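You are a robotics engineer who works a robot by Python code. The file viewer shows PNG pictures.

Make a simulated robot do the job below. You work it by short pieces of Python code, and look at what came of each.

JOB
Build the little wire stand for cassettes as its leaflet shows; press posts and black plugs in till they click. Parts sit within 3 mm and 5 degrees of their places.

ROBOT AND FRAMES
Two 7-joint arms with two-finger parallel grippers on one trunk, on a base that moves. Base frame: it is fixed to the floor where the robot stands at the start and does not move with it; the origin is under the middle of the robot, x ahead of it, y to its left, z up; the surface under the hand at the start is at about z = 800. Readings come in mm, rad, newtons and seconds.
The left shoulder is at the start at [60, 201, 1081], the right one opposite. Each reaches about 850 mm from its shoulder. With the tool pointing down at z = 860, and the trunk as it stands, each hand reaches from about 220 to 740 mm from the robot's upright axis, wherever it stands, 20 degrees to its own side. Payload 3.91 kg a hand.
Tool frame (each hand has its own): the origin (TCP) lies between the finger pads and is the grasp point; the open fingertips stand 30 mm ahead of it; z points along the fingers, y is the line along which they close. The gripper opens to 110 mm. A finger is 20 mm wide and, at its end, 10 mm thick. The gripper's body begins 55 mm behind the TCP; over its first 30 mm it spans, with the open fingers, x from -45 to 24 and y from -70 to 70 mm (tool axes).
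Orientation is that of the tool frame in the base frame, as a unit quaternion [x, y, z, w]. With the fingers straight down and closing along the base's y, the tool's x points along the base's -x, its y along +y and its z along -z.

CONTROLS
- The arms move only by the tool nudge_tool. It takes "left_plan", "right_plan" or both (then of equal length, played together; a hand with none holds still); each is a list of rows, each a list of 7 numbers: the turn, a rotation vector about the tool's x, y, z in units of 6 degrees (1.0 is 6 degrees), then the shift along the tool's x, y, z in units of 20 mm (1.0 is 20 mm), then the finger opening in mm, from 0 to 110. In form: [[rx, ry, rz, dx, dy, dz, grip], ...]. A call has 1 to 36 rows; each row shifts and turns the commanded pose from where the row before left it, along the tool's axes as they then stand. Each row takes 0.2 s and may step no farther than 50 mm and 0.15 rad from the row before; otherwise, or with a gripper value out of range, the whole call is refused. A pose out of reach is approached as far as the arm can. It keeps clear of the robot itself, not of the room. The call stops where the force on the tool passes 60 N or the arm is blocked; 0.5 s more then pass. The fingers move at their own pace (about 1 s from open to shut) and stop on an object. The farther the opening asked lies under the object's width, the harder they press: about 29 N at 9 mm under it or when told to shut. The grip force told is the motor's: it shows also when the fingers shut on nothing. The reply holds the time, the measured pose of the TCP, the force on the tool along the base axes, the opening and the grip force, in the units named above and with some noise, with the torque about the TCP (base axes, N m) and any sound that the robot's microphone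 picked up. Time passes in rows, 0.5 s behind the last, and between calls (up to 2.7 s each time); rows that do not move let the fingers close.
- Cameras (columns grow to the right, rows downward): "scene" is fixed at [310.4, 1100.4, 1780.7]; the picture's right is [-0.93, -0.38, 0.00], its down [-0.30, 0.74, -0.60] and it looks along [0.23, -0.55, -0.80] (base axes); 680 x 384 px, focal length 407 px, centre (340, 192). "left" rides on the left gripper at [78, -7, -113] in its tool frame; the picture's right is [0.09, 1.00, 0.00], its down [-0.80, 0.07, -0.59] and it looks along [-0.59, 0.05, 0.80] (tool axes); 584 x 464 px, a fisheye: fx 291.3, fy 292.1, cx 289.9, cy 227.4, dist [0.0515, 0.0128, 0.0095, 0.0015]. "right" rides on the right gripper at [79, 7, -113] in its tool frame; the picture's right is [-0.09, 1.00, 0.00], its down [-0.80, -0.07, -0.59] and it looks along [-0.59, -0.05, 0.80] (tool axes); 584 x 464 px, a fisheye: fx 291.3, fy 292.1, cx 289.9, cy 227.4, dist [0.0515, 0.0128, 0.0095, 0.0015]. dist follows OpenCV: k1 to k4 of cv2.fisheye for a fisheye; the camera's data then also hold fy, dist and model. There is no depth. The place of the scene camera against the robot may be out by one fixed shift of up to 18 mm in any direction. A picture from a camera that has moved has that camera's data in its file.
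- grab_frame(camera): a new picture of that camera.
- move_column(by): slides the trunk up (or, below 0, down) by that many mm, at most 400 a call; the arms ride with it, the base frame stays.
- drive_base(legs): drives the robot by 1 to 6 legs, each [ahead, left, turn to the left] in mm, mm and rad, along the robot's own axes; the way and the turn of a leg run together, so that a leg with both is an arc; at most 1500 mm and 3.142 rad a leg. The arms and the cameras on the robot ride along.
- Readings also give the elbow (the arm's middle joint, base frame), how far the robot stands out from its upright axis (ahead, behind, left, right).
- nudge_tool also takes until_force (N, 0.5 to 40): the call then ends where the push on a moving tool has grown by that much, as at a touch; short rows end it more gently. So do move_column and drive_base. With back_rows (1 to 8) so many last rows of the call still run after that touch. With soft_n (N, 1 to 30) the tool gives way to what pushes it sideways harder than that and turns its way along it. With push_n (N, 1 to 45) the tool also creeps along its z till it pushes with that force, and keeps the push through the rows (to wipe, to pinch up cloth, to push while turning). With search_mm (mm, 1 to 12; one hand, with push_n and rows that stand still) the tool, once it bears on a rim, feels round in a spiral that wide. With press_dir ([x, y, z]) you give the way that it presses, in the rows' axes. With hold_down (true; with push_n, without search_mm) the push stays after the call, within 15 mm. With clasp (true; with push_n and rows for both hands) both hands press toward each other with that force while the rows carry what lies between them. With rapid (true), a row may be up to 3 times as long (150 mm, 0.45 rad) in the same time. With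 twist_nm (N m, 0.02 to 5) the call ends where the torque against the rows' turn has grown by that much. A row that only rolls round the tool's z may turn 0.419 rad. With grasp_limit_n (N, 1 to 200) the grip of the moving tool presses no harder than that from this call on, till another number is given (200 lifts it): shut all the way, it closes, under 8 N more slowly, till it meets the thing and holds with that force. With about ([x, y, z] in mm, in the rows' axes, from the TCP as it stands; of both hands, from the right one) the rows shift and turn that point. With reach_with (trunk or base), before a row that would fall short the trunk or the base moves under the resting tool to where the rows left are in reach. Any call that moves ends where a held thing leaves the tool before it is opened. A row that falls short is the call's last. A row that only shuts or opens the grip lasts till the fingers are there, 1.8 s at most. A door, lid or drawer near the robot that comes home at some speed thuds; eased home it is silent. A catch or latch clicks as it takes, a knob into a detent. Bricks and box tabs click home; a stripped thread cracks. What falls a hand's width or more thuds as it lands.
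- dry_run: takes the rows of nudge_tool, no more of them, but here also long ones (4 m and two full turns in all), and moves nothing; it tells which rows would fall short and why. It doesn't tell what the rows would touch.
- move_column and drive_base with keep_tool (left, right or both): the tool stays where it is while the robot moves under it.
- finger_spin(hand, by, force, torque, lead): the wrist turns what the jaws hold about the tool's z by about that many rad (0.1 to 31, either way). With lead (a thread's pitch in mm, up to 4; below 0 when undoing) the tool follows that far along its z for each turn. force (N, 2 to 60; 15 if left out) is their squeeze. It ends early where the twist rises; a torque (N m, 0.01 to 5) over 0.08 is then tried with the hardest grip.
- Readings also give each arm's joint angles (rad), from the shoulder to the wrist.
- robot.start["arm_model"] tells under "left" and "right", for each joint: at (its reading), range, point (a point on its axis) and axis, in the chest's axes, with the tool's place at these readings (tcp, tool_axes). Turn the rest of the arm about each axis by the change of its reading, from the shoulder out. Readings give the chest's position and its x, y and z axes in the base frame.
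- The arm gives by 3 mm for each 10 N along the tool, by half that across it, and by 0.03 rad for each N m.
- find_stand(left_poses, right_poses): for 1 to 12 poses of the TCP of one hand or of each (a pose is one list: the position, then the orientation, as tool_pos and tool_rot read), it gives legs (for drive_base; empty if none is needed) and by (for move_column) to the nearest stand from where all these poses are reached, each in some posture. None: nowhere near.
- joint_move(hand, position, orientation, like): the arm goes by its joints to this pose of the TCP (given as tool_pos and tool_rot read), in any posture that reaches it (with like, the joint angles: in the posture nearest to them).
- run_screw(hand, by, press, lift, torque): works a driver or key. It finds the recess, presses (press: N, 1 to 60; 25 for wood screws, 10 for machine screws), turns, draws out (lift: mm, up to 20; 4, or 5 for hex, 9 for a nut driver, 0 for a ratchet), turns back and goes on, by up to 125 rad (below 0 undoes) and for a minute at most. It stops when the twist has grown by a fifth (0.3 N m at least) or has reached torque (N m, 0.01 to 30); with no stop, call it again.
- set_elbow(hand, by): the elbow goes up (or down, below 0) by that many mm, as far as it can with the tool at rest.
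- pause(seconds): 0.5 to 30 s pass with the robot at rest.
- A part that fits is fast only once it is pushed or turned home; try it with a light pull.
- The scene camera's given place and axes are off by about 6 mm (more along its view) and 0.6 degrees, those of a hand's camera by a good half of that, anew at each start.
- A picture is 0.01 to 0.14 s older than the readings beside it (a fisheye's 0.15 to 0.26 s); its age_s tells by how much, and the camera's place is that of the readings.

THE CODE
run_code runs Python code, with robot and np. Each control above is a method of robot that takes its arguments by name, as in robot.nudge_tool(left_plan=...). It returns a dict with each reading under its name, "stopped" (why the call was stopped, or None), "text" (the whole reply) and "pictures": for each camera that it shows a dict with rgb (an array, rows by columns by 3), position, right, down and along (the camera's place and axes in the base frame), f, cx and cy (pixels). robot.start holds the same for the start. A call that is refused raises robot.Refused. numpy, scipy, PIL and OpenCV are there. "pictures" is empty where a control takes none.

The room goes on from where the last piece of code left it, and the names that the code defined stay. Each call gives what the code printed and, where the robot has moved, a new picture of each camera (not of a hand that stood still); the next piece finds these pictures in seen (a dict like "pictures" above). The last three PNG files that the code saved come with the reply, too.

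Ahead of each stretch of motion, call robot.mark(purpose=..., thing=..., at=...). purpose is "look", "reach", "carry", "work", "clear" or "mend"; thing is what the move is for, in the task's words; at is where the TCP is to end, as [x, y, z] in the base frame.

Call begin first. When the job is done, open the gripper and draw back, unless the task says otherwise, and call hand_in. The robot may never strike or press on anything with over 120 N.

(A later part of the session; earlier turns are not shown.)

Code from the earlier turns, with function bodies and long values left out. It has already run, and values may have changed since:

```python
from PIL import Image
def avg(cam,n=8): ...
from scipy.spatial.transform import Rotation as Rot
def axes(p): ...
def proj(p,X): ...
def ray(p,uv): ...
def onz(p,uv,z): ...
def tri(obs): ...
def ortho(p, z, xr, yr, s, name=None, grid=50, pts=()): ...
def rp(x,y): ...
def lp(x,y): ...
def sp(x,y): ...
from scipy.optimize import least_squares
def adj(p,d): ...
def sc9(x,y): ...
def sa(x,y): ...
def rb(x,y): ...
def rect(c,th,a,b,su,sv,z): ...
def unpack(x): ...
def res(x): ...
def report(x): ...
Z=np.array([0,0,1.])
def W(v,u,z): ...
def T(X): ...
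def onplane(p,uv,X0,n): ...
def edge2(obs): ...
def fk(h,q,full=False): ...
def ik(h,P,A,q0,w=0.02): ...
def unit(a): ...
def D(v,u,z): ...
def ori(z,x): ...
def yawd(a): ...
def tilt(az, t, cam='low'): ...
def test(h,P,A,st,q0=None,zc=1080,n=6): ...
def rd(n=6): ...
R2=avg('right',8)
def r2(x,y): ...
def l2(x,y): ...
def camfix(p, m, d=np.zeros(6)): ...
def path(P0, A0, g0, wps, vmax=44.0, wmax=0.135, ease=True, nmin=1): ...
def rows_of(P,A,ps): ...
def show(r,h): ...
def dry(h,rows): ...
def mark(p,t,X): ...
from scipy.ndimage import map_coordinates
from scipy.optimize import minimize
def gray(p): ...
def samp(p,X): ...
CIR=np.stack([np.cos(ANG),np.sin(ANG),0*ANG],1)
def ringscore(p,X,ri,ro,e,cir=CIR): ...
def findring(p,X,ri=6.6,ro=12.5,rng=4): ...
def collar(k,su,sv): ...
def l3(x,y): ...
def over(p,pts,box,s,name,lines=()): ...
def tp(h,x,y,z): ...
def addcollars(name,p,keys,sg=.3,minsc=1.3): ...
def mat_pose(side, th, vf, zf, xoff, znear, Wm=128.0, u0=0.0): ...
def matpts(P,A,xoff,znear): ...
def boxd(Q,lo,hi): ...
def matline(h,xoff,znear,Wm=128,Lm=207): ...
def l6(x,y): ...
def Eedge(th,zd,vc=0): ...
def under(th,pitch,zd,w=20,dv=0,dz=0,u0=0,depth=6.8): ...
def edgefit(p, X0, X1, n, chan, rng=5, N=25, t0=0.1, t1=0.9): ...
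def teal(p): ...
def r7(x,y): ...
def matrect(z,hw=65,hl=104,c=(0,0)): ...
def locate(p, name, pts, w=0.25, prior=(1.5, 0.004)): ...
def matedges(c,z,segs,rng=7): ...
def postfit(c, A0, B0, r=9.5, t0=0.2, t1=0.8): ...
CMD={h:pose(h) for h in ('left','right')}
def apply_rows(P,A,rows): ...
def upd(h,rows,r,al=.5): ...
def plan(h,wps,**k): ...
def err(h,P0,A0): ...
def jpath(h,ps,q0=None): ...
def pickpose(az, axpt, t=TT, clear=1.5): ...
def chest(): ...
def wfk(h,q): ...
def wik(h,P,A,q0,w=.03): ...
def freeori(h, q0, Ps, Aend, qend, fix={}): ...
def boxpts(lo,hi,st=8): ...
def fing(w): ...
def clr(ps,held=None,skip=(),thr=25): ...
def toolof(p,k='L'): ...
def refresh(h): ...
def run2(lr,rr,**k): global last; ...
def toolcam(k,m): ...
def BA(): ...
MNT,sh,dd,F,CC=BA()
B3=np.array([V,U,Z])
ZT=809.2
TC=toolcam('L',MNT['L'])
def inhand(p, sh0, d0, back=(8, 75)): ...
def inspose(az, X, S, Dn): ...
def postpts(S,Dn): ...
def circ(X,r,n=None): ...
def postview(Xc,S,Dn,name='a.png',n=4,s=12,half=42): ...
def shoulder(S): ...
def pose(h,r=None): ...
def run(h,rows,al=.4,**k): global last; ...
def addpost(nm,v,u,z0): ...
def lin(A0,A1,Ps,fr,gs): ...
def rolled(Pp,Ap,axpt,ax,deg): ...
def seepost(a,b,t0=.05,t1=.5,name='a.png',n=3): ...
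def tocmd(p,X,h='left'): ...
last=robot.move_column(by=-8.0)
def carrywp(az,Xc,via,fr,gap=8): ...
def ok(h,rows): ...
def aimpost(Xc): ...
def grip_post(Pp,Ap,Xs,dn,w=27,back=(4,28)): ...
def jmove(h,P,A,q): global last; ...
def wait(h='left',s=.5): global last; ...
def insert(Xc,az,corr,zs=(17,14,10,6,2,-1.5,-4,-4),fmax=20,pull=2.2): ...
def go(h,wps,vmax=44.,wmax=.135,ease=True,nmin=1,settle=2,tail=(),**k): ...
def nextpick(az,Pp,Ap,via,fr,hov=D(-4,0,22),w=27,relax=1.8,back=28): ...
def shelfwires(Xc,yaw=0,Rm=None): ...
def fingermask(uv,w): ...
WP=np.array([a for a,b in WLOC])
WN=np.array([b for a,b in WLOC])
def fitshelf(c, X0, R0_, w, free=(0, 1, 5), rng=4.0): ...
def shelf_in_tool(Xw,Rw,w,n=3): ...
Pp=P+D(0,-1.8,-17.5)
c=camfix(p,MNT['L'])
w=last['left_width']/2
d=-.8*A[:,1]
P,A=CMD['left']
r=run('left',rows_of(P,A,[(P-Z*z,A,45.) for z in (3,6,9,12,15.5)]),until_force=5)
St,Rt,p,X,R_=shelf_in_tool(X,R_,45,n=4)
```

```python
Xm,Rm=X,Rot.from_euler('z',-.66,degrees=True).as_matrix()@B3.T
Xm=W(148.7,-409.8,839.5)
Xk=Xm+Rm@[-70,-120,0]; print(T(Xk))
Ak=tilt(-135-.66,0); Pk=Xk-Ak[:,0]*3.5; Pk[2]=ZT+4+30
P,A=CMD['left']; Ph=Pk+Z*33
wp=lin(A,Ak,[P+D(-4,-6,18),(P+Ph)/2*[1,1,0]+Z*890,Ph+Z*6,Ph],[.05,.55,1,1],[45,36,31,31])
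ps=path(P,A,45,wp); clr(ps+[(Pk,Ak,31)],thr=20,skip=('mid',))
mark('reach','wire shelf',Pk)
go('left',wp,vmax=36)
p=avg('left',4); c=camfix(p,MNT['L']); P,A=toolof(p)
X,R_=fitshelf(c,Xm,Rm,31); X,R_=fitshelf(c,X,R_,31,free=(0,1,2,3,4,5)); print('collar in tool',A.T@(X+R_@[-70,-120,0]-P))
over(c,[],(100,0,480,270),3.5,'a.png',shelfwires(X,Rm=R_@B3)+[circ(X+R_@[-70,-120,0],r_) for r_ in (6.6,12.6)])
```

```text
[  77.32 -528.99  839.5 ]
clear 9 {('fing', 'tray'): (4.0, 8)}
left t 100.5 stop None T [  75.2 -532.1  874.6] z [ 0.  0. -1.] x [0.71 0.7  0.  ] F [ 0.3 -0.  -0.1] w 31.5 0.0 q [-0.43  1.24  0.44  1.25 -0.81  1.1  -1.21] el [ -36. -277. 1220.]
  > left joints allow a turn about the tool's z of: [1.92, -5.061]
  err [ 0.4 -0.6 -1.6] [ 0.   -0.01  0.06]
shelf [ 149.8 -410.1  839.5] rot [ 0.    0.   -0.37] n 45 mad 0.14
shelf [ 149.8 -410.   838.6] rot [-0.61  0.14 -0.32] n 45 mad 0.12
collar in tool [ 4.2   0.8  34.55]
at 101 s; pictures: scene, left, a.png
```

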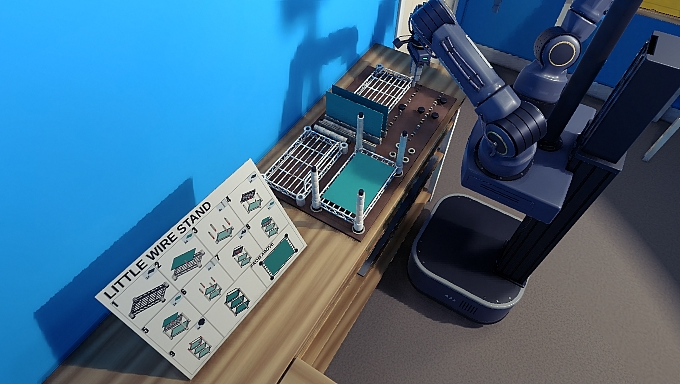

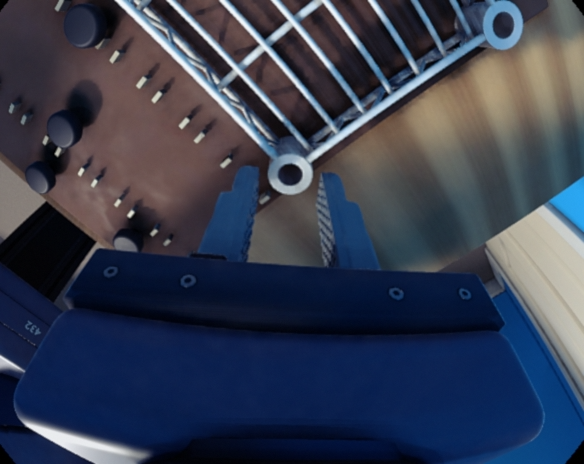

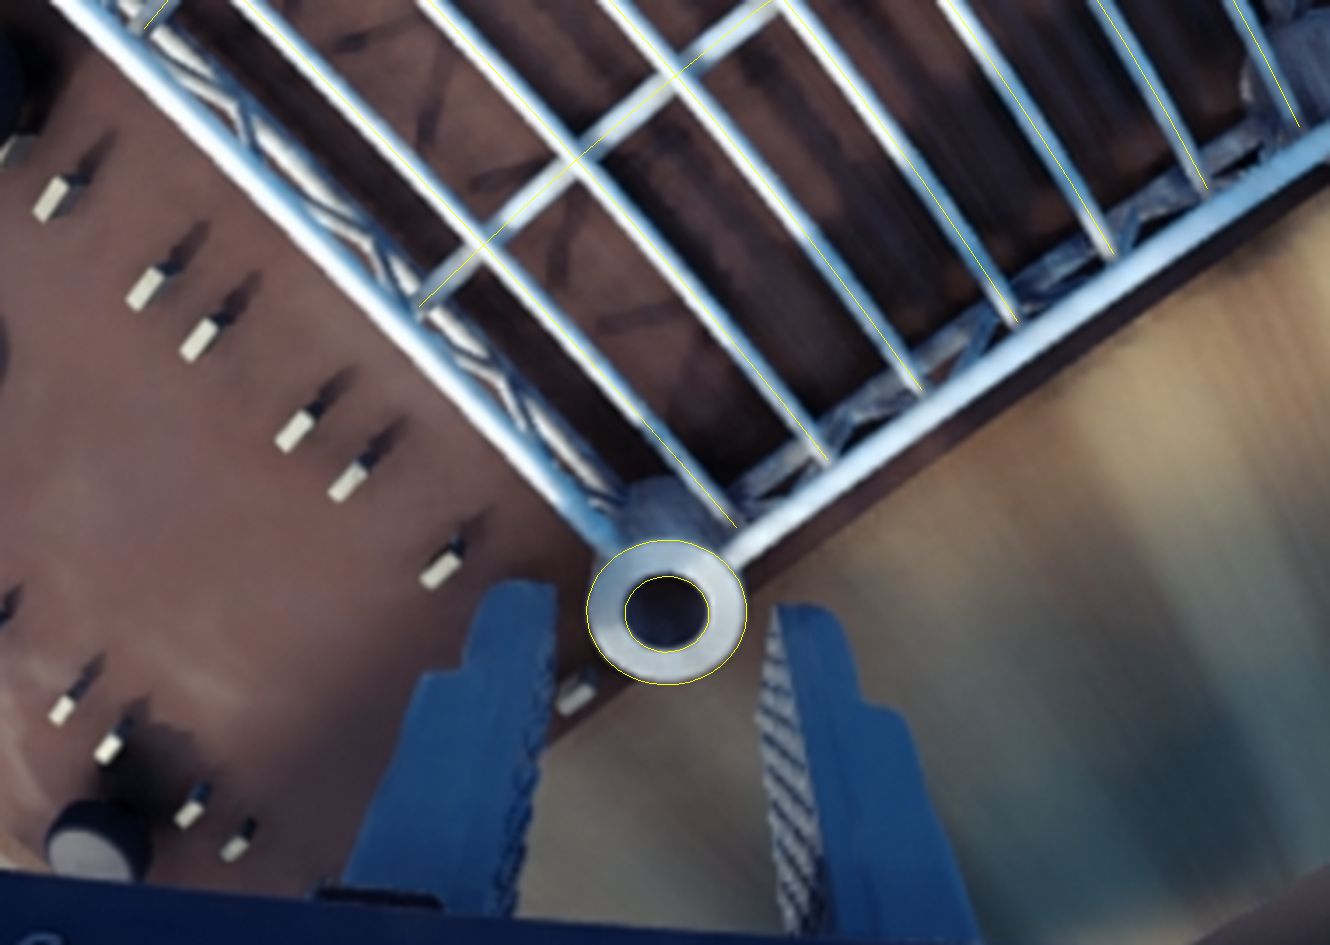

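```python
P,A=CMD['left']; d=A[:,0]*.9+A[:,1]*.8
r=run('left',rows_of(P,A,[(P+d-Z*z,A,31) for z in (6,12,18,24,28,31)]),until_force=5)
if not r['stopped']:
    run('left',[[0]*7,[0]*7]); F0=np.array(last['left_wrist_force']); T0=np.array(last['left_wrist_torque'])
def held_shelf(St,Rt,w,keys,n=4,pic='a.png'):
    p=avg('left',n); c=dict(TC); c['rgb']=p['rgb']; c.pop('g',None)
    g=gray(c); X,R_=St.copy(),Rt.copy(); rng=5.
    for it in range(4):
        Q=X+WP@R_.T; m=fingermask(proj(c,Q),w); s_=np.arange(-rng,rng+.01,.1); N=(WN@R_.T)[m]; Q=Q[m]
        uv=proj(c,Q[:,None]+s_[None,:,None]*N[:,None]); f=map_coordinates(g,[uv[...,1],uv[...,0]],order=1)
        lo=np.percentile(f,15,axis=1,keepdims=True); hi=f.max(1,keepdims=True); b=np.clip((f-lo)/(hi-lo+1e-6)-.3,0,.3)
        off=(b*s_).sum(1)/b.sum(1); good=((hi-lo)[:,0]>25); obs=proj(c,Q+off[:,None]*N)[good]; Pl=WP[m][good]; Nl=WN[m][good]
        co=[]
        for k in keys:
            cir=CIR@R_.T; Xk=X+R_@k; gq=np.arange(-3,3.1,1.)
            b0=max((ringscore(c,Xk+R_@[a,b_,0],6.6,12.6,.8,cir),a,b_) for a in gq for b_ in gq)
            s=minimize(lambda d:-ringscore(c,Xk+R_@[d[0],d[1],0],6.6,12.6,.8,cir),b0[1:],method='Nelder-Mead',options=dict(initial_simplex=np.array(b0[1:])+[[0,0],[.5,0],[0,.5]],xatol=.02))
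            if -s.fun>.9: co.append((np.array(k,float),proj(c,Xk+R_@[s.x[0],s.x[1],0])))
        mk=lambda d:(X+R_@d[:3],R_@Rot.from_rotvec(d[3:]).as_matrix())
        def f_(x):
            Xn,Rn_=mk(x); q=Xn+Pl@Rn_.T; a=proj(c,q); t=proj(c,q+np.cross([0,0,1],Nl)@Rn_.T)-a; t/=np.linalg.norm(t,axis=1)[:,None]
            return np.concatenate([(a-obs)[:,0]*t[:,1]-(a-obs)[:,1]*t[:,0]]+[2*(proj(c,Xn+Rn_@k)-uv) for k,uv in co])
        s=least_squares(f_,np.zeros(6),loss='soft_l1',f_scale=.4,x_scale='jac'); X,R_=mk(s.x); rng=3.5
    P,A=pose('left'); print('held: centre',T(P+A@X).round(1),'rot',np.degrees(Rot.from_matrix(B3@A@R_).as_rotvec()).round(2),'n',good.sum(),len(co),'mad',np.median(np.abs(s.fun)).round(2),'collar',(X+R_@keys[0]).round(1))
    if pic: over(c,[],(40,0,560,270),2.6,pic,[[X+R_@np.array([v,u,-7.7]) for u in np.linspace(-118,118,20)] for v in range(-54,55,18)]+[[X+R_@(k+12.6*np.array([np.cos(t),np.sin(t),0])) for t in np.linspace(0,6.3,30)] for k in keys])
    return X,R_,p
KEYS=[np.array([-70,-120,0.]),np.array([70,-120,0.])]
P,A=pose('left'); St,Rt,p=held_shelf(A.T@(X-P),A.T@R_,24,KEYS)
print(last['left_wrist_torque'])
```

```text
left t 102.3 stop None T [  75.5 -532.7  843.9] z [-0. -0. -1.] x [ 0.71  0.7  -0.  ] F [0.1 0.2 0.3] w 31.5 0.1 q [-0.43  1.29  0.42  1.24 -0.83  1.04 -1.2 ] el [ -32. -285. 1205.]
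  > left joints allow a turn about the tool's z of: [1.92, -5.061]
left t 103.3 stop None T [  75.4 -532.2  844. ] z [ 0.  0. -1.] x [0.71 0.7  0.  ] F [-1.3 -0.5  0. ] w 24.2 28.4 q [-0.43  1.29  0.42  1.25 -0.83  1.04 -1.2 ] el [ -33. -283. 1206.]
  > left joints allow a turn about the tool's z of: [1.92, -5.061]
held: centre [ 149.7 -409.8  840.4] rot [ 0.54 -0.05 -0.58] n 40 2 mad 0.19 collar [ 4.4 -0.   4.9]
[-0.06, -0.13, 0.01]
at 103 s; pictures: scene, left, a.png
```

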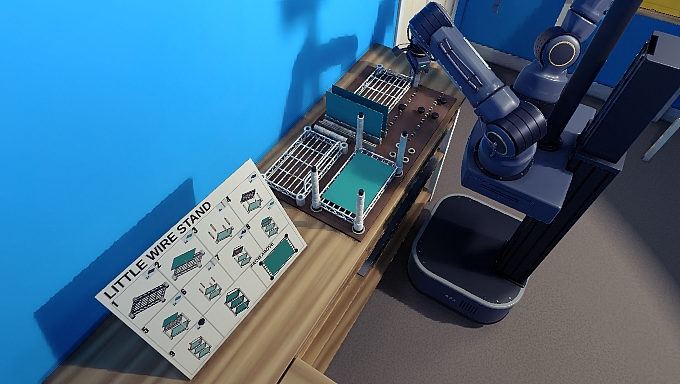

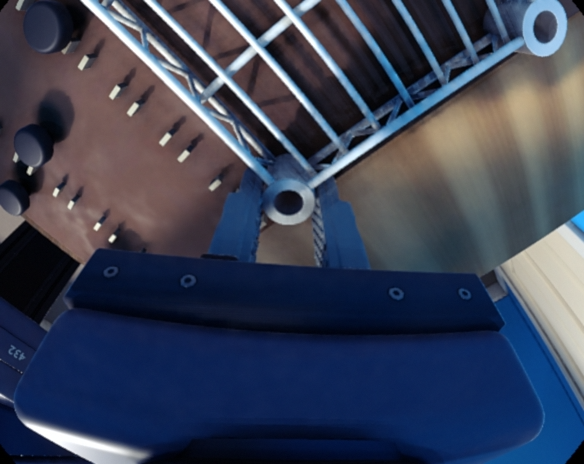

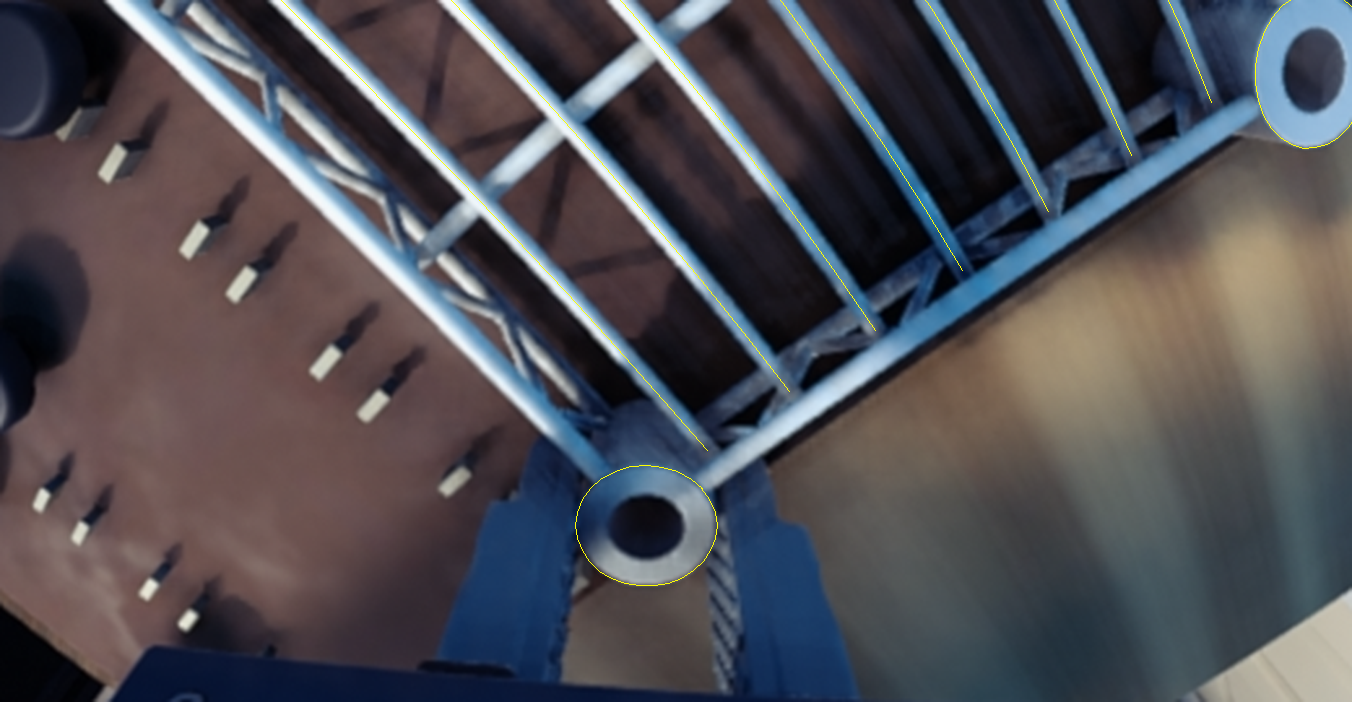

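```python
P,A=CMD['left']
mark('carry','wire shelf',W(-72,-122,1010))
go('left',[(P+Z*25,A,0)],vmax=10,settle=3)
print('torque',B3@np.array(last['left_wrist_torque']))
St1,Rt1,p=held_shelf(St,Rt,24,KEYS)
print('in-hand turn',np.degrees(Rot.from_matrix(Rt1@Rt.T).as_rotvec()))
```

```text
left t 104.8 stop None T [  75.2 -532.   869.7] z [-0.  0. -1.] x [0.71 0.7  0.  ] F [-0.1 -0.5 -2.1] w 24.3 28.6 q [-0.43  1.24  0.43  1.25 -0.8   1.09 -1.21] el [ -37. -278. 1218.]
  > left joints allow a turn about the tool's z of: [1.92, -5.061]
  err [-0.5  0.1  0.5] [ 0.15  0.03 -0.  ]
torque [-0.27  0.18 -0.04]
held: centre [ 149.4 -408.9  855.3] rot [-2.65  3.24 -0.33] n 42 2 mad 0.23 collar [ 5.4 -0.   4.9]
in-hand turn [-0.1  -4.64 -0.27]
at 105 s; pictures: scene, left, a.png
```

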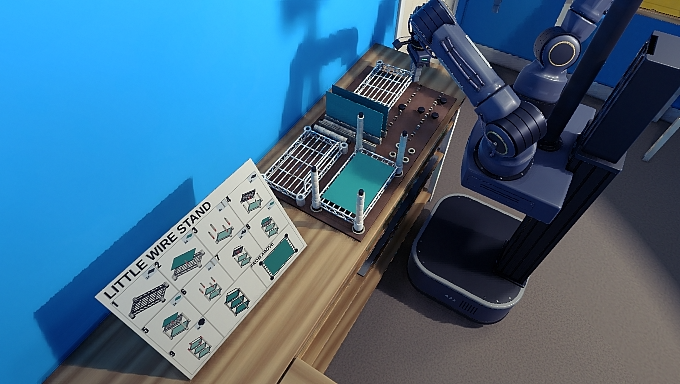

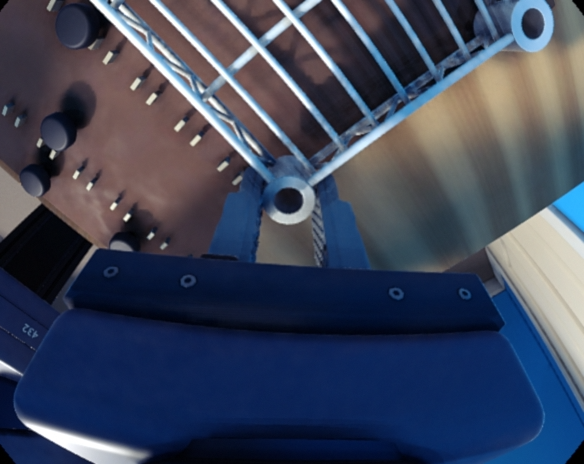

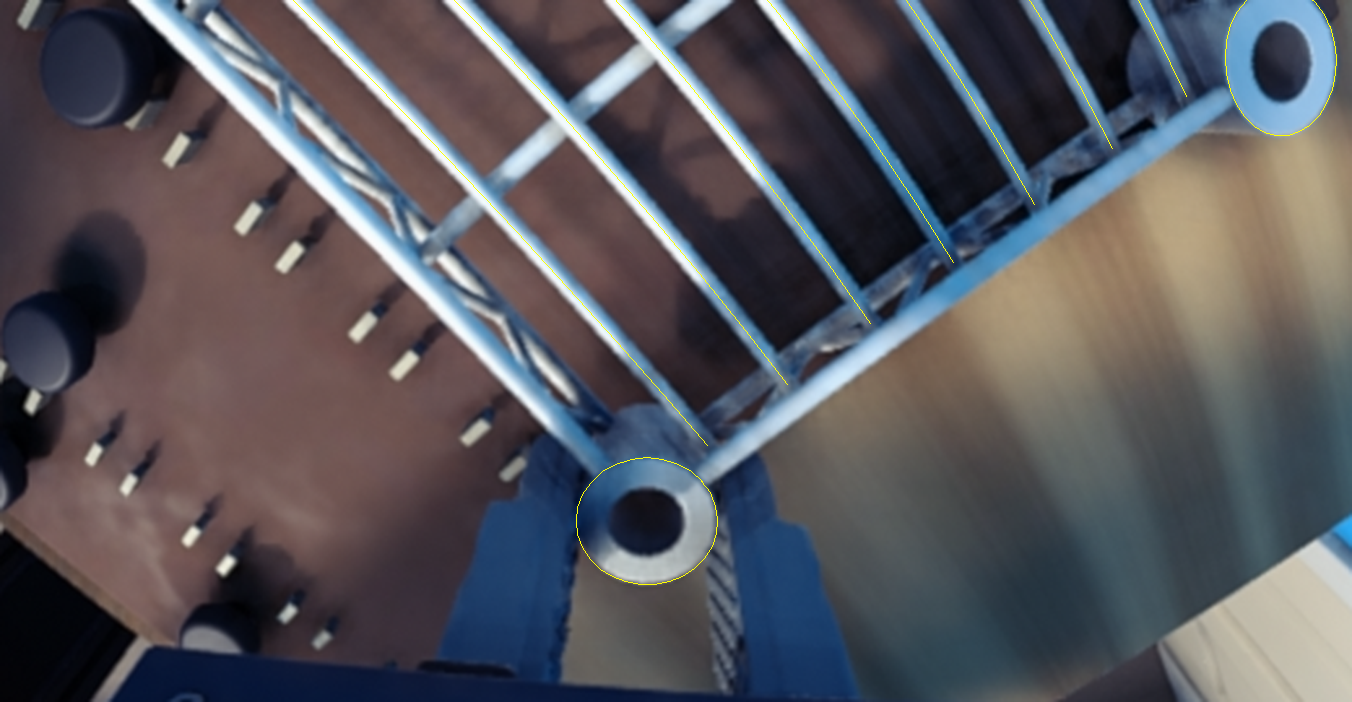

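```python
wait('left',1.0); print('torque',B3@np.array(last['left_wrist_torque']))
St2,Rt2,p=held_shelf(St1,Rt1,24,KEYS,pic=None)
print('in-hand turn',np.degrees(Rot.from_matrix(Rt2@Rt.T).as_rotvec()))
P,A=pose('left'); print([T(P+A@(St2+Rt2@[a,b,-30])).round(1) for a in (-70,70) for b in (-120,120)])
```

```text
left t 105.8 stop None T [  75.2 -531.9  869.7] z [-0.  0. -1.] x [0.71 0.7  0.  ] F [ 0.2 -0.8 -2.6] w 24.2 29.2 q [-0.43  1.24  0.43  1.25 -0.8   1.09 -1.21] el [ -36. -280. 1222.]
torque [-0.23  0.12 -0.04]
held: centre [ 149.4 -408.7  853.6] rot [-3.17  3.78 -0.35] n 42 2 mad 0.23 collar [ 5.5 -0.   4.9]
in-hand turn [-0.1  -5.43 -0.19]
[array([  77.1, -529.6,  835. ]), array([  78.1, -290. ,  821.6]), array([ 216.8, -530.7,  825.8]), array([ 217.8, -291.1,  812.4])]
at 106 s; pictures: scene
```

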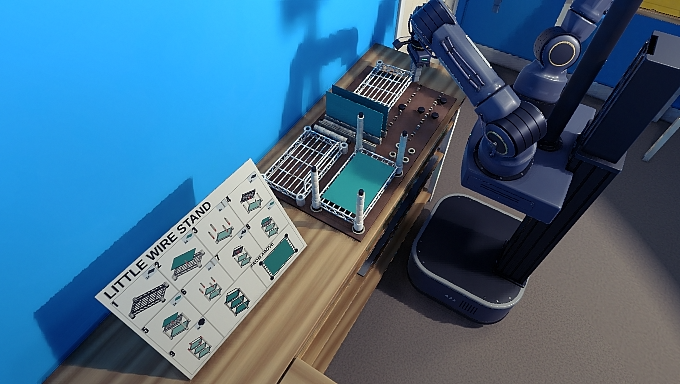

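```python
def shelfpose(Xc,St,Rt,yaw=0,extra=np.zeros(3)):
    Rw=Rot.from_rotvec(extra).as_matrix()@Rot.from_euler('z',yaw,degrees=True).as_matrix()@B3.T; A=Rw@Rt.T; return Xc-A@St,A
P,A=CMD['left']; Xk=P+A@(St2+Rt2@KEYS[0])
Pn,An=shelfpose(Xk+Z*18+D(70,120,0),St2,Rt2,-.4)
go('left',[(Pn,An,0)],vmax=8,wmax=.03,settle=2); print('torque',B3@np.array(last['left_wrist_torque']))
St3,Rt3,p=held_shelf(St2,Rt2,24,KEYS,pic=None); print('in-hand turn',np.degrees(Rot.from_matrix(Rt3@Rt.T).as_rotvec()))
wait('left',1.0); print('torque',B3@np.array(last['left_wrist_torque']))
St4,Rt4,p=held_shelf(St3,Rt3,24,KEYS); print('in-hand turn',np.degrees(Rot.from_matrix(Rt4@Rt.T).as_rotvec()))
P,A=pose('left'); print([T(P+A@(St4+Rt4@[a,b,-30])).round(1) for a in (-70,70) for b in (-120,120)])
```

```text
left t 107.1 stop None T [  75.1 -532.9  886.9] z [ 0.06  0.05 -1.  ] x [0.71 0.69 0.08] F [ 0.1 -0.1 -3.3] w 24.3 29.0 q [-0.48  1.21  0.4   1.26 -0.83  1.12 -1.16] el [ -46. -288. 1236.]
  > left joints allow a turn about the tool's z of: [1.92, -5.061]
  err [ 0.9 -1.1 -0.1] [-0.26  0.18 -0.17]
torque [-0.33  0.18  0.  ]
held: centre [ 149.9 -408.3  863.4] rot [-5.62  5.49  0.01] n 45 2 mad 0.17 collar [7.5 0.  5.7]
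in-hand turn [ -0.16 -12.97  -0.82]
left t 108.1 stop None T [  75.1 -532.9  886.8] z [ 0.06  0.05 -1.  ] x [0.71 0.69 0.08] F [-0.5 -0.6 -2.6] w 24.2 28.9 q [-0.49  1.21  0.4   1.26 -0.83  1.12 -1.16] el [ -46. -288. 1236.]
torque [-0.28  0.19  0.01]
held: centre [ 149.7 -408.3  862.9] rot [-5.77  5.55  0.09] n 45 2 mad 0.16 collar [ 7.5 -0.   5.7]
in-hand turn [ -0.23 -13.14  -0.9 ]
[array([  77.9, -530.4,  852. ]), array([  76.4, -291.6,  827.9]), array([ 217.2, -530.9,  838.5]), array([ 215.7, -292.1,  814.4])]
at 108 s; pictures: scene, left, a.png
```

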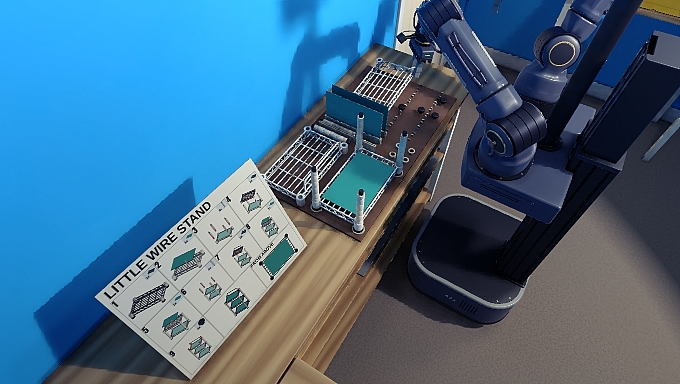

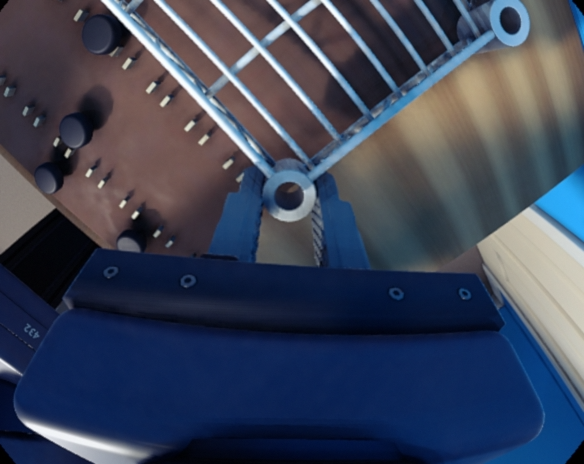

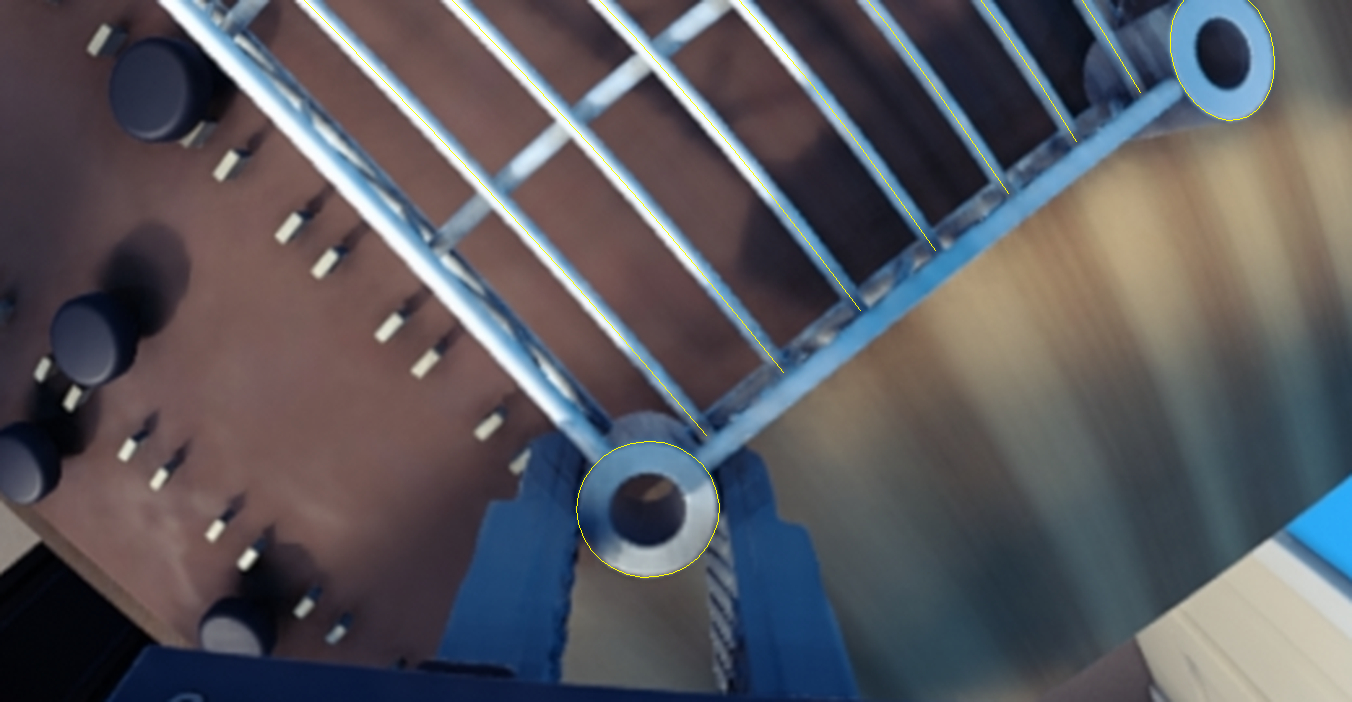

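```python
P,A=CMD['left']
Pd=W(75.3,-573,845.5); Ad=tilt(-135.66,0)
mark('mend','wire shelf',Pd)
wp=lin(A,Ad,[(P+Pd)/2+D(0,-5,2),Pd],[.7,1],[0,0])
go('left',wp,vmax=14,wmax=.05,settle=0)
P,A=CMD['left']
r=run('left',rows_of(P,A,[(P-Z*z,A,0) for z in (1.5,3,4.5,6)]),until_force=3)
St5,Rt5,p=held_shelf(St,Rt,24,KEYS); print('in-hand turn',np.degrees(Rot.from_matrix(Rt5@Rt.T).as_rotvec()))
P,A=pose('left'); print([T(P+A@(St5+Rt5@[a,b,-30])).round(1) for a in (-70,70) for b in (-120,120)])
```

```text
left t 109.7 stop None T [  74.5 -572.6  844.8] z [ 0.01  0.01 -1.  ] x [0.72 0.7  0.01] F [ 0.6  1.3 -0.7] w 24.2 28.9 q [-0.5   1.37  0.44  1.1  -0.83  1.11 -1.19] el [ -36. -314. 1191.]
  > left joints allow a turn about the tool's z of: [1.92, -4.887]
  err [-0.8  0.4 -0.7] [ 0.42 -0.44 -0.1 ]
left t 110.9 stop stopped in row 3 (left hand): the force on the tool changed by as much as was asked; the commanded pose now lies on the row's line, as far along as the tool got T [  74.7 -572.6  844.2] z [ 0.  0. -1.] x [0.72 0.7  0.  ] F [0.  0.3 0.4] w 24.3 28.8 q [-0.49  1.37  0.44  1.1  -0.83  1.11 -1.2 ] el [ -36. -313. 1191.]
  > left joints allow a turn about the tool's z of: [1.92, -4.887]
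  > stopped in row 3 (left hand): the force on the tool changed by as much as was asked; the commanded pose now lies on the row's line, as far along as the tool got
held: centre [ 138.9 -444.5  839.8] rot [ 0.34 -0.05  4.26] n 39 2 mad 0.21 collar [ 4.7 -0.   5.2]
in-hand turn [-0.02 -0.27 -4.95]
[array([  78. , -569.2,  809.1]), array([  60.2, -329.8,  810.5]), array([ 217.6, -558.8,  809.2]), array([ 199.8, -319.4,  810.6])]
at 111 s; pictures: scene, left, a.png
```

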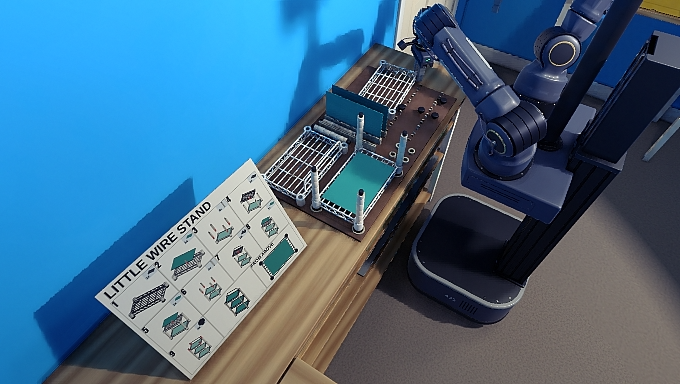

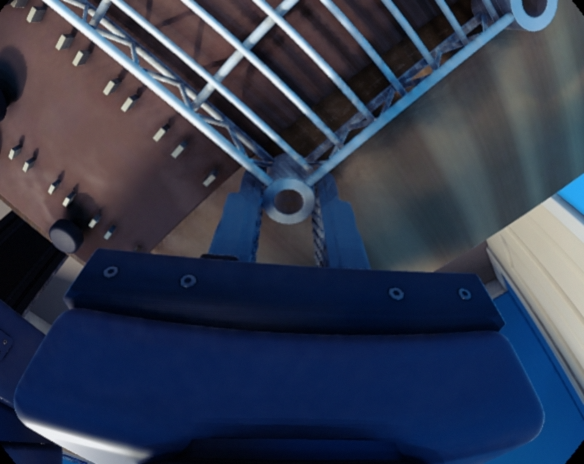

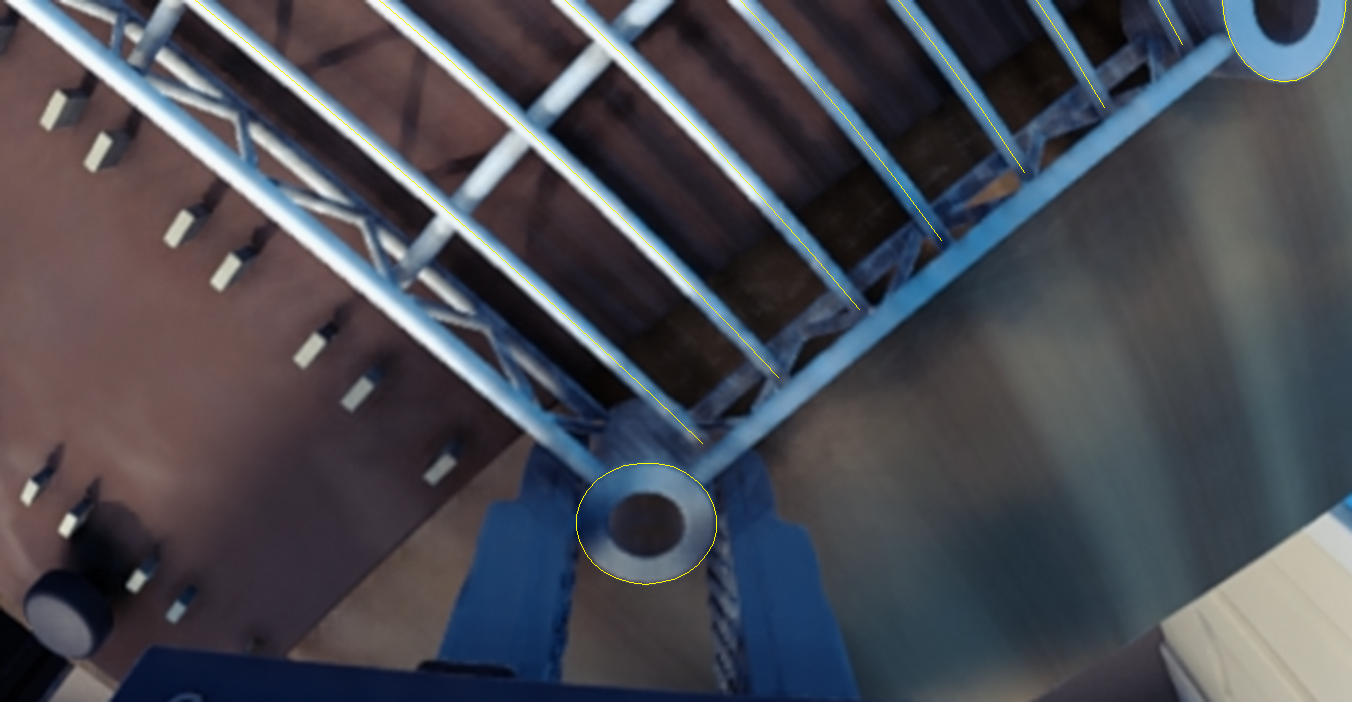

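```python
P,A=pose('left'); Xm=P+A@St5; Rm=A@Rt5
Rn=avg('right',6); cR=camfix(Rn,MNT['R'])
over(cR,[Xm+Rm@[a,b,0] for a in (-70,70) for b in (-120,120)]+[F['plug'+i] for i in '1234'],(420,90,584,270),7,'a.png')
Sn=avg('scene',8); over(camfix(Sn,MNT['S']),[F['plug'+i] for i in '1234'],(360,50,460,150),9,'b.png')
print(T(findring(cR,Xm+Rm@[-70,120,0],6.6,12.6)[0]))
tiles=[]
for cx,cy in [(186,185),(391,168)]:
    im=Image.fromarray(R2['rgb'][cy-10:cy+18,cx-14:cx+14]).resize((28*14,28*14),Image.BICUBIC); tiles.append(np.array(im))
Image.fromarray((255*(np.hstack(tiles)/255.)**.7).astype(np.uint8)).save('c.png')
```

```text
[  58.   -329.9   840.48]
at 111 s; pictures: a.png, b.png, c.png
```

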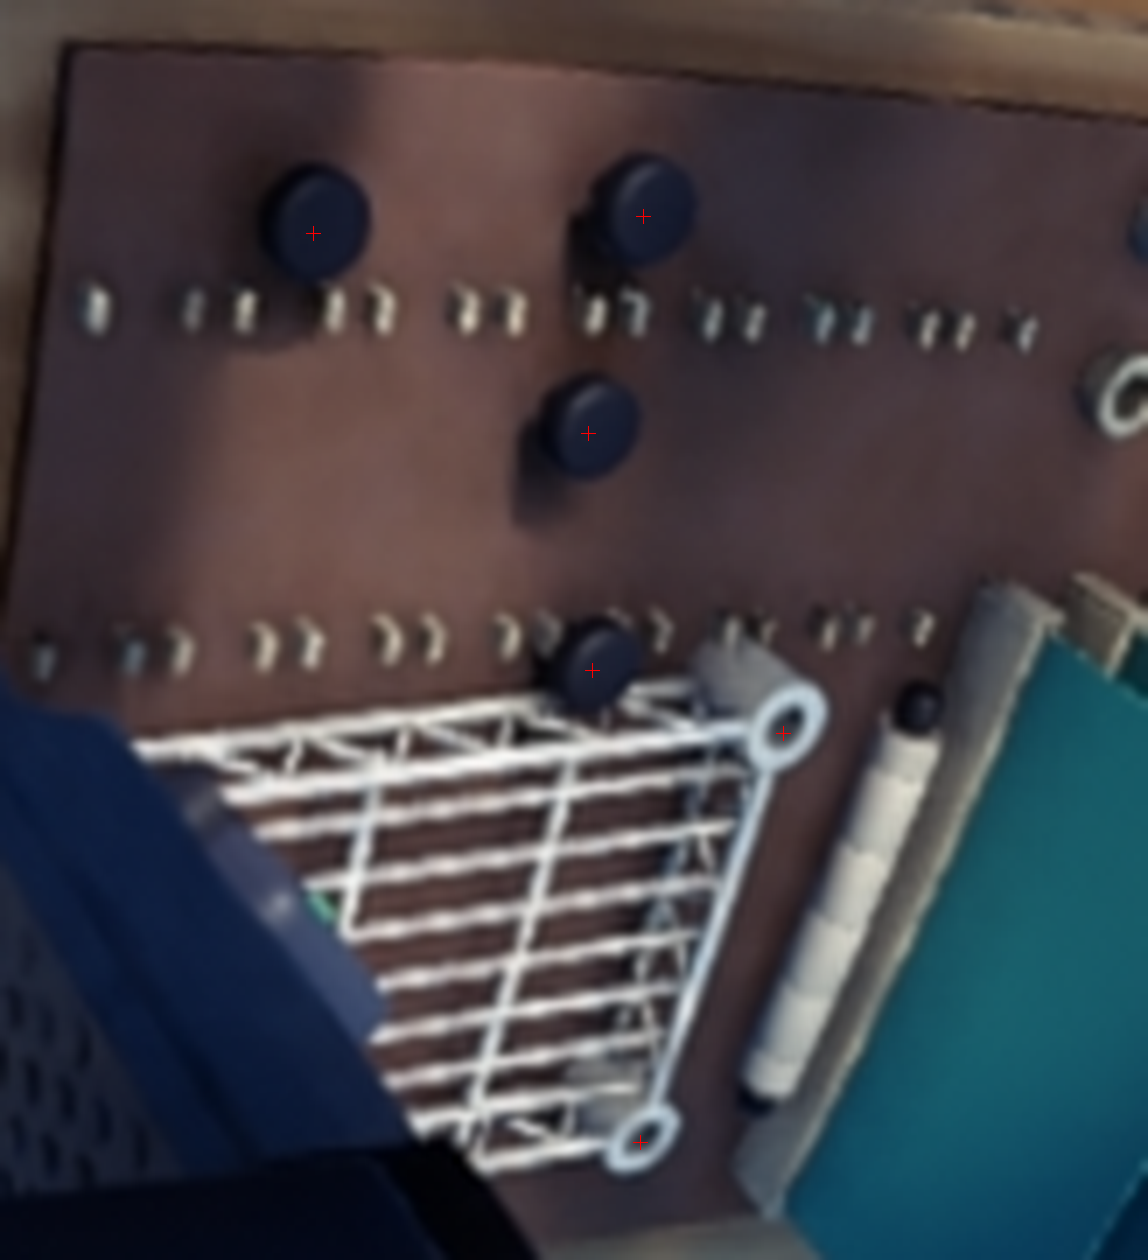

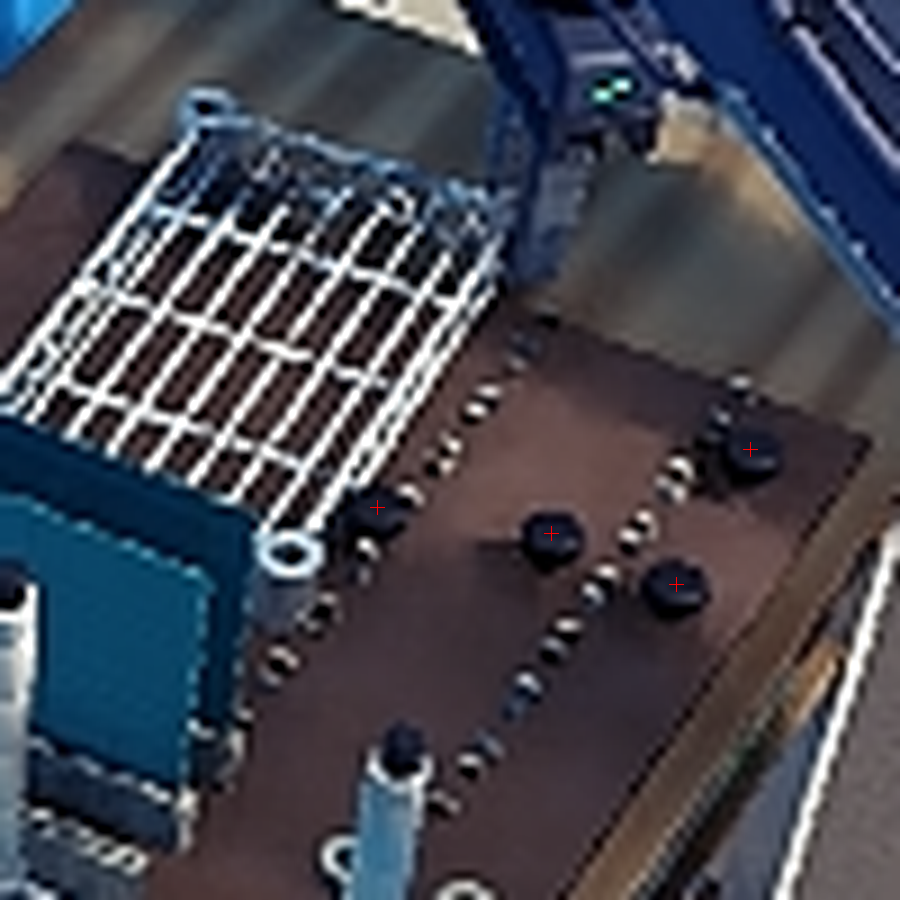

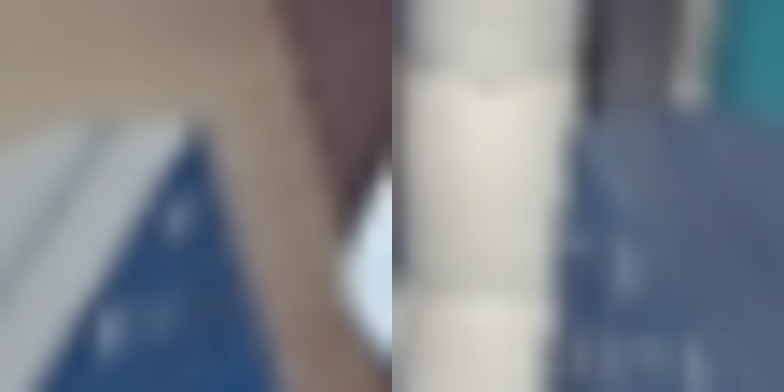

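```python
FTR=[(109.8,-1,(185.8,182.7)),(109.8,1,(389.36,166.4))]
def fr(m):
    tc=toolcam('R',m); return np.concatenate([(proj(tc,np.array([9.9,s*(w/2+.86),30.]))-uv)/.6 for w,s,uv in FTR]+[(m-MNT['R'])/[1.5,1.5,2.5,.002,.002,.003]])
s=least_squares(fr,MNT['R'].copy(),x_scale='jac'); print(fr(MNT['R'])[:4]*.6,s.x*[1,1,1,57.3,57.3,57.3]); MR=s.x
TCR=toolcam('R',MR); TCS={'left':TC,'right':TCR}
ys=4.5
KL=W(59.2,-329.8,840); KR=W(77.8,-569.2,839)
AL=tilt(-45+ys,0); AR=tilt(45+ys,0)
PL=KL+AL[:,0]*3; PL[2]=840+7.5; PR=KR+AR[:,0]*3; PR[2]=839+5.5
P,A=CMD['left']
wl=[(P+Z*38,A,31)]+lin(A,AL,[W(70,-520,900),W(60,-420,905),PL+D(0,-12,42),PL+Z*29],[.15,.55,.95,1],[31]*4)
pl=path(P,A,31,wl); clr(pl+[(PL,AL,31)],thr=20,skip=('mid',))
lr=rows_of(P,A,[(P,A,31)]+pl+[pl[-1]]*2)
Pr,Ar=CMD['right']=pose('right'); print(T(Pr))
pr=path(Pr,Ar,110,lin(Ar,AR,[W(0,-690,1030),PR+D(-8,-14,70),PR+Z*31],[.5,.95,1],[60,31,31]),vmax=40); clr(pr+[(PR,AR,31)],thr=20,skip=('mid',))
n0=len(lr)-len(pr)-2; rr=rows_of(Pr,Ar,[(Pr,Ar,110)]*n0+pr+[pr[-1]]*2); print(len(lr),len(rr),n0)
print(robot.dry_run(left_plan=lr,right_plan=rr)['text'])
```

```text
[2.66 0.53 1.22 0.42] [ 0.81 -0.38  4.22 -0.05  0.22  0.11]
clear 16 {('body', 'M1'): (6.4, 15), ('fing', 'tray'): (8.3, 15), ('fing', 'plug4'): (17.3, 15)}
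[-102.27 -750.81 1105.71]
clear 11 {('fing', 'tray'): (5.3, 10)}
18 18 6
every row is in reach
at 111 s; pictures: scene
```

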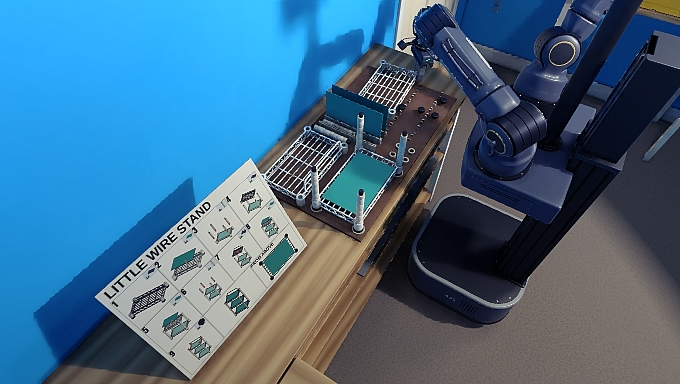

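```python
MNT['R']=MR
mark('mend','wire shelf',PL)
run2(lr,rr); err('left',PL+Z*29,AL); err('right',PR+Z*31,AR)
def collar_in_tool(h,Kw,name=None,n=4,zt=None):
    p=avg(h,n); c=dict(TCS[h]); c['rgb']=p['rgb']; c.pop('g',None); P,A=pose(h); K=A.T@(Kw-P)
    if zt is not None: K[2]=zt
    gq=np.arange(-5,5.1,1.); sc=lambda d:ringscore(c,K+d,6.6,12.6,.7)
    b=max((sc(np.array([a,b_,0])),a,b_) for a in gq for b_ in gq)
    s=minimize(lambda d:-sc(np.r_[d,0]),b[1:],method='Nelder-Mead',options=dict(initial_simplex=np.array(b[1:])+[[0,0],[.5,0],[0,.5]],xatol=.02))
    K=K+np.r_[s.x,0]; print(h,'collar in tool',K.round(1),round(-s.fun,2),'world',T(P+A@K).round(1))
    if name: over(c,[np.array([9.9,s_*(last[h+'_width']/2+.86),30.]) for s_ in (-1,1)],(190,70,390,270),5,name,[circ(K,6.6),circ(K,12.6)])
    return K
kl=collar_in_tool('left',KL,'a.png'); kr=collar_in_tool('right',KR,'b.png')
```

```text
left t 116.3 stop None T [  56.8 -327.6  877.3] z [-0.  0. -1.] x [-0.76  0.65  0.  ] F [-0.5  0.3  0. ] w 30.7 0.1 q [-0.29  0.82  0.06  1.79 -0.58  0.74  0.1 ] el [ -92. -173. 1313.]
  > left joints allow a turn about the tool's z of: [3.491, -4.189]
  > right joints allow a turn about the tool's z of: [4.712, -2.967]
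right t 116.3 stop None T [  76.3 -571.9  873.3] z [ 0. -0. -1.] x [-0.65 -0.76 -0.  ] F [ 0.5 -0.5  0.7] w 31.0 0.0 q [-0.29  0.75 -0.32  1.81 -0.23  0.64 -0.62] el [-109. -616. 1328.]
  > left joints allow a turn about the tool's z of: [3.491, -4.189]
  > right joints allow a turn about the tool's z of: [4.712, -2.967]
  err [-0.1  0.3  0.8] [0.04 0.03 0.11]
  err [ 0.5 -0.5 -2.2] [-0.07 -0.09 -0.04]
left collar in tool [-4.   0.2 37.3] 0.91 world [  60. -330.  840.]
right collar in tool [-2.   0.1 34.3] 1.15 world [  77.6 -570.4  839. ]
at 116 s; pictures: scene, right, left, a.png, b.png
```

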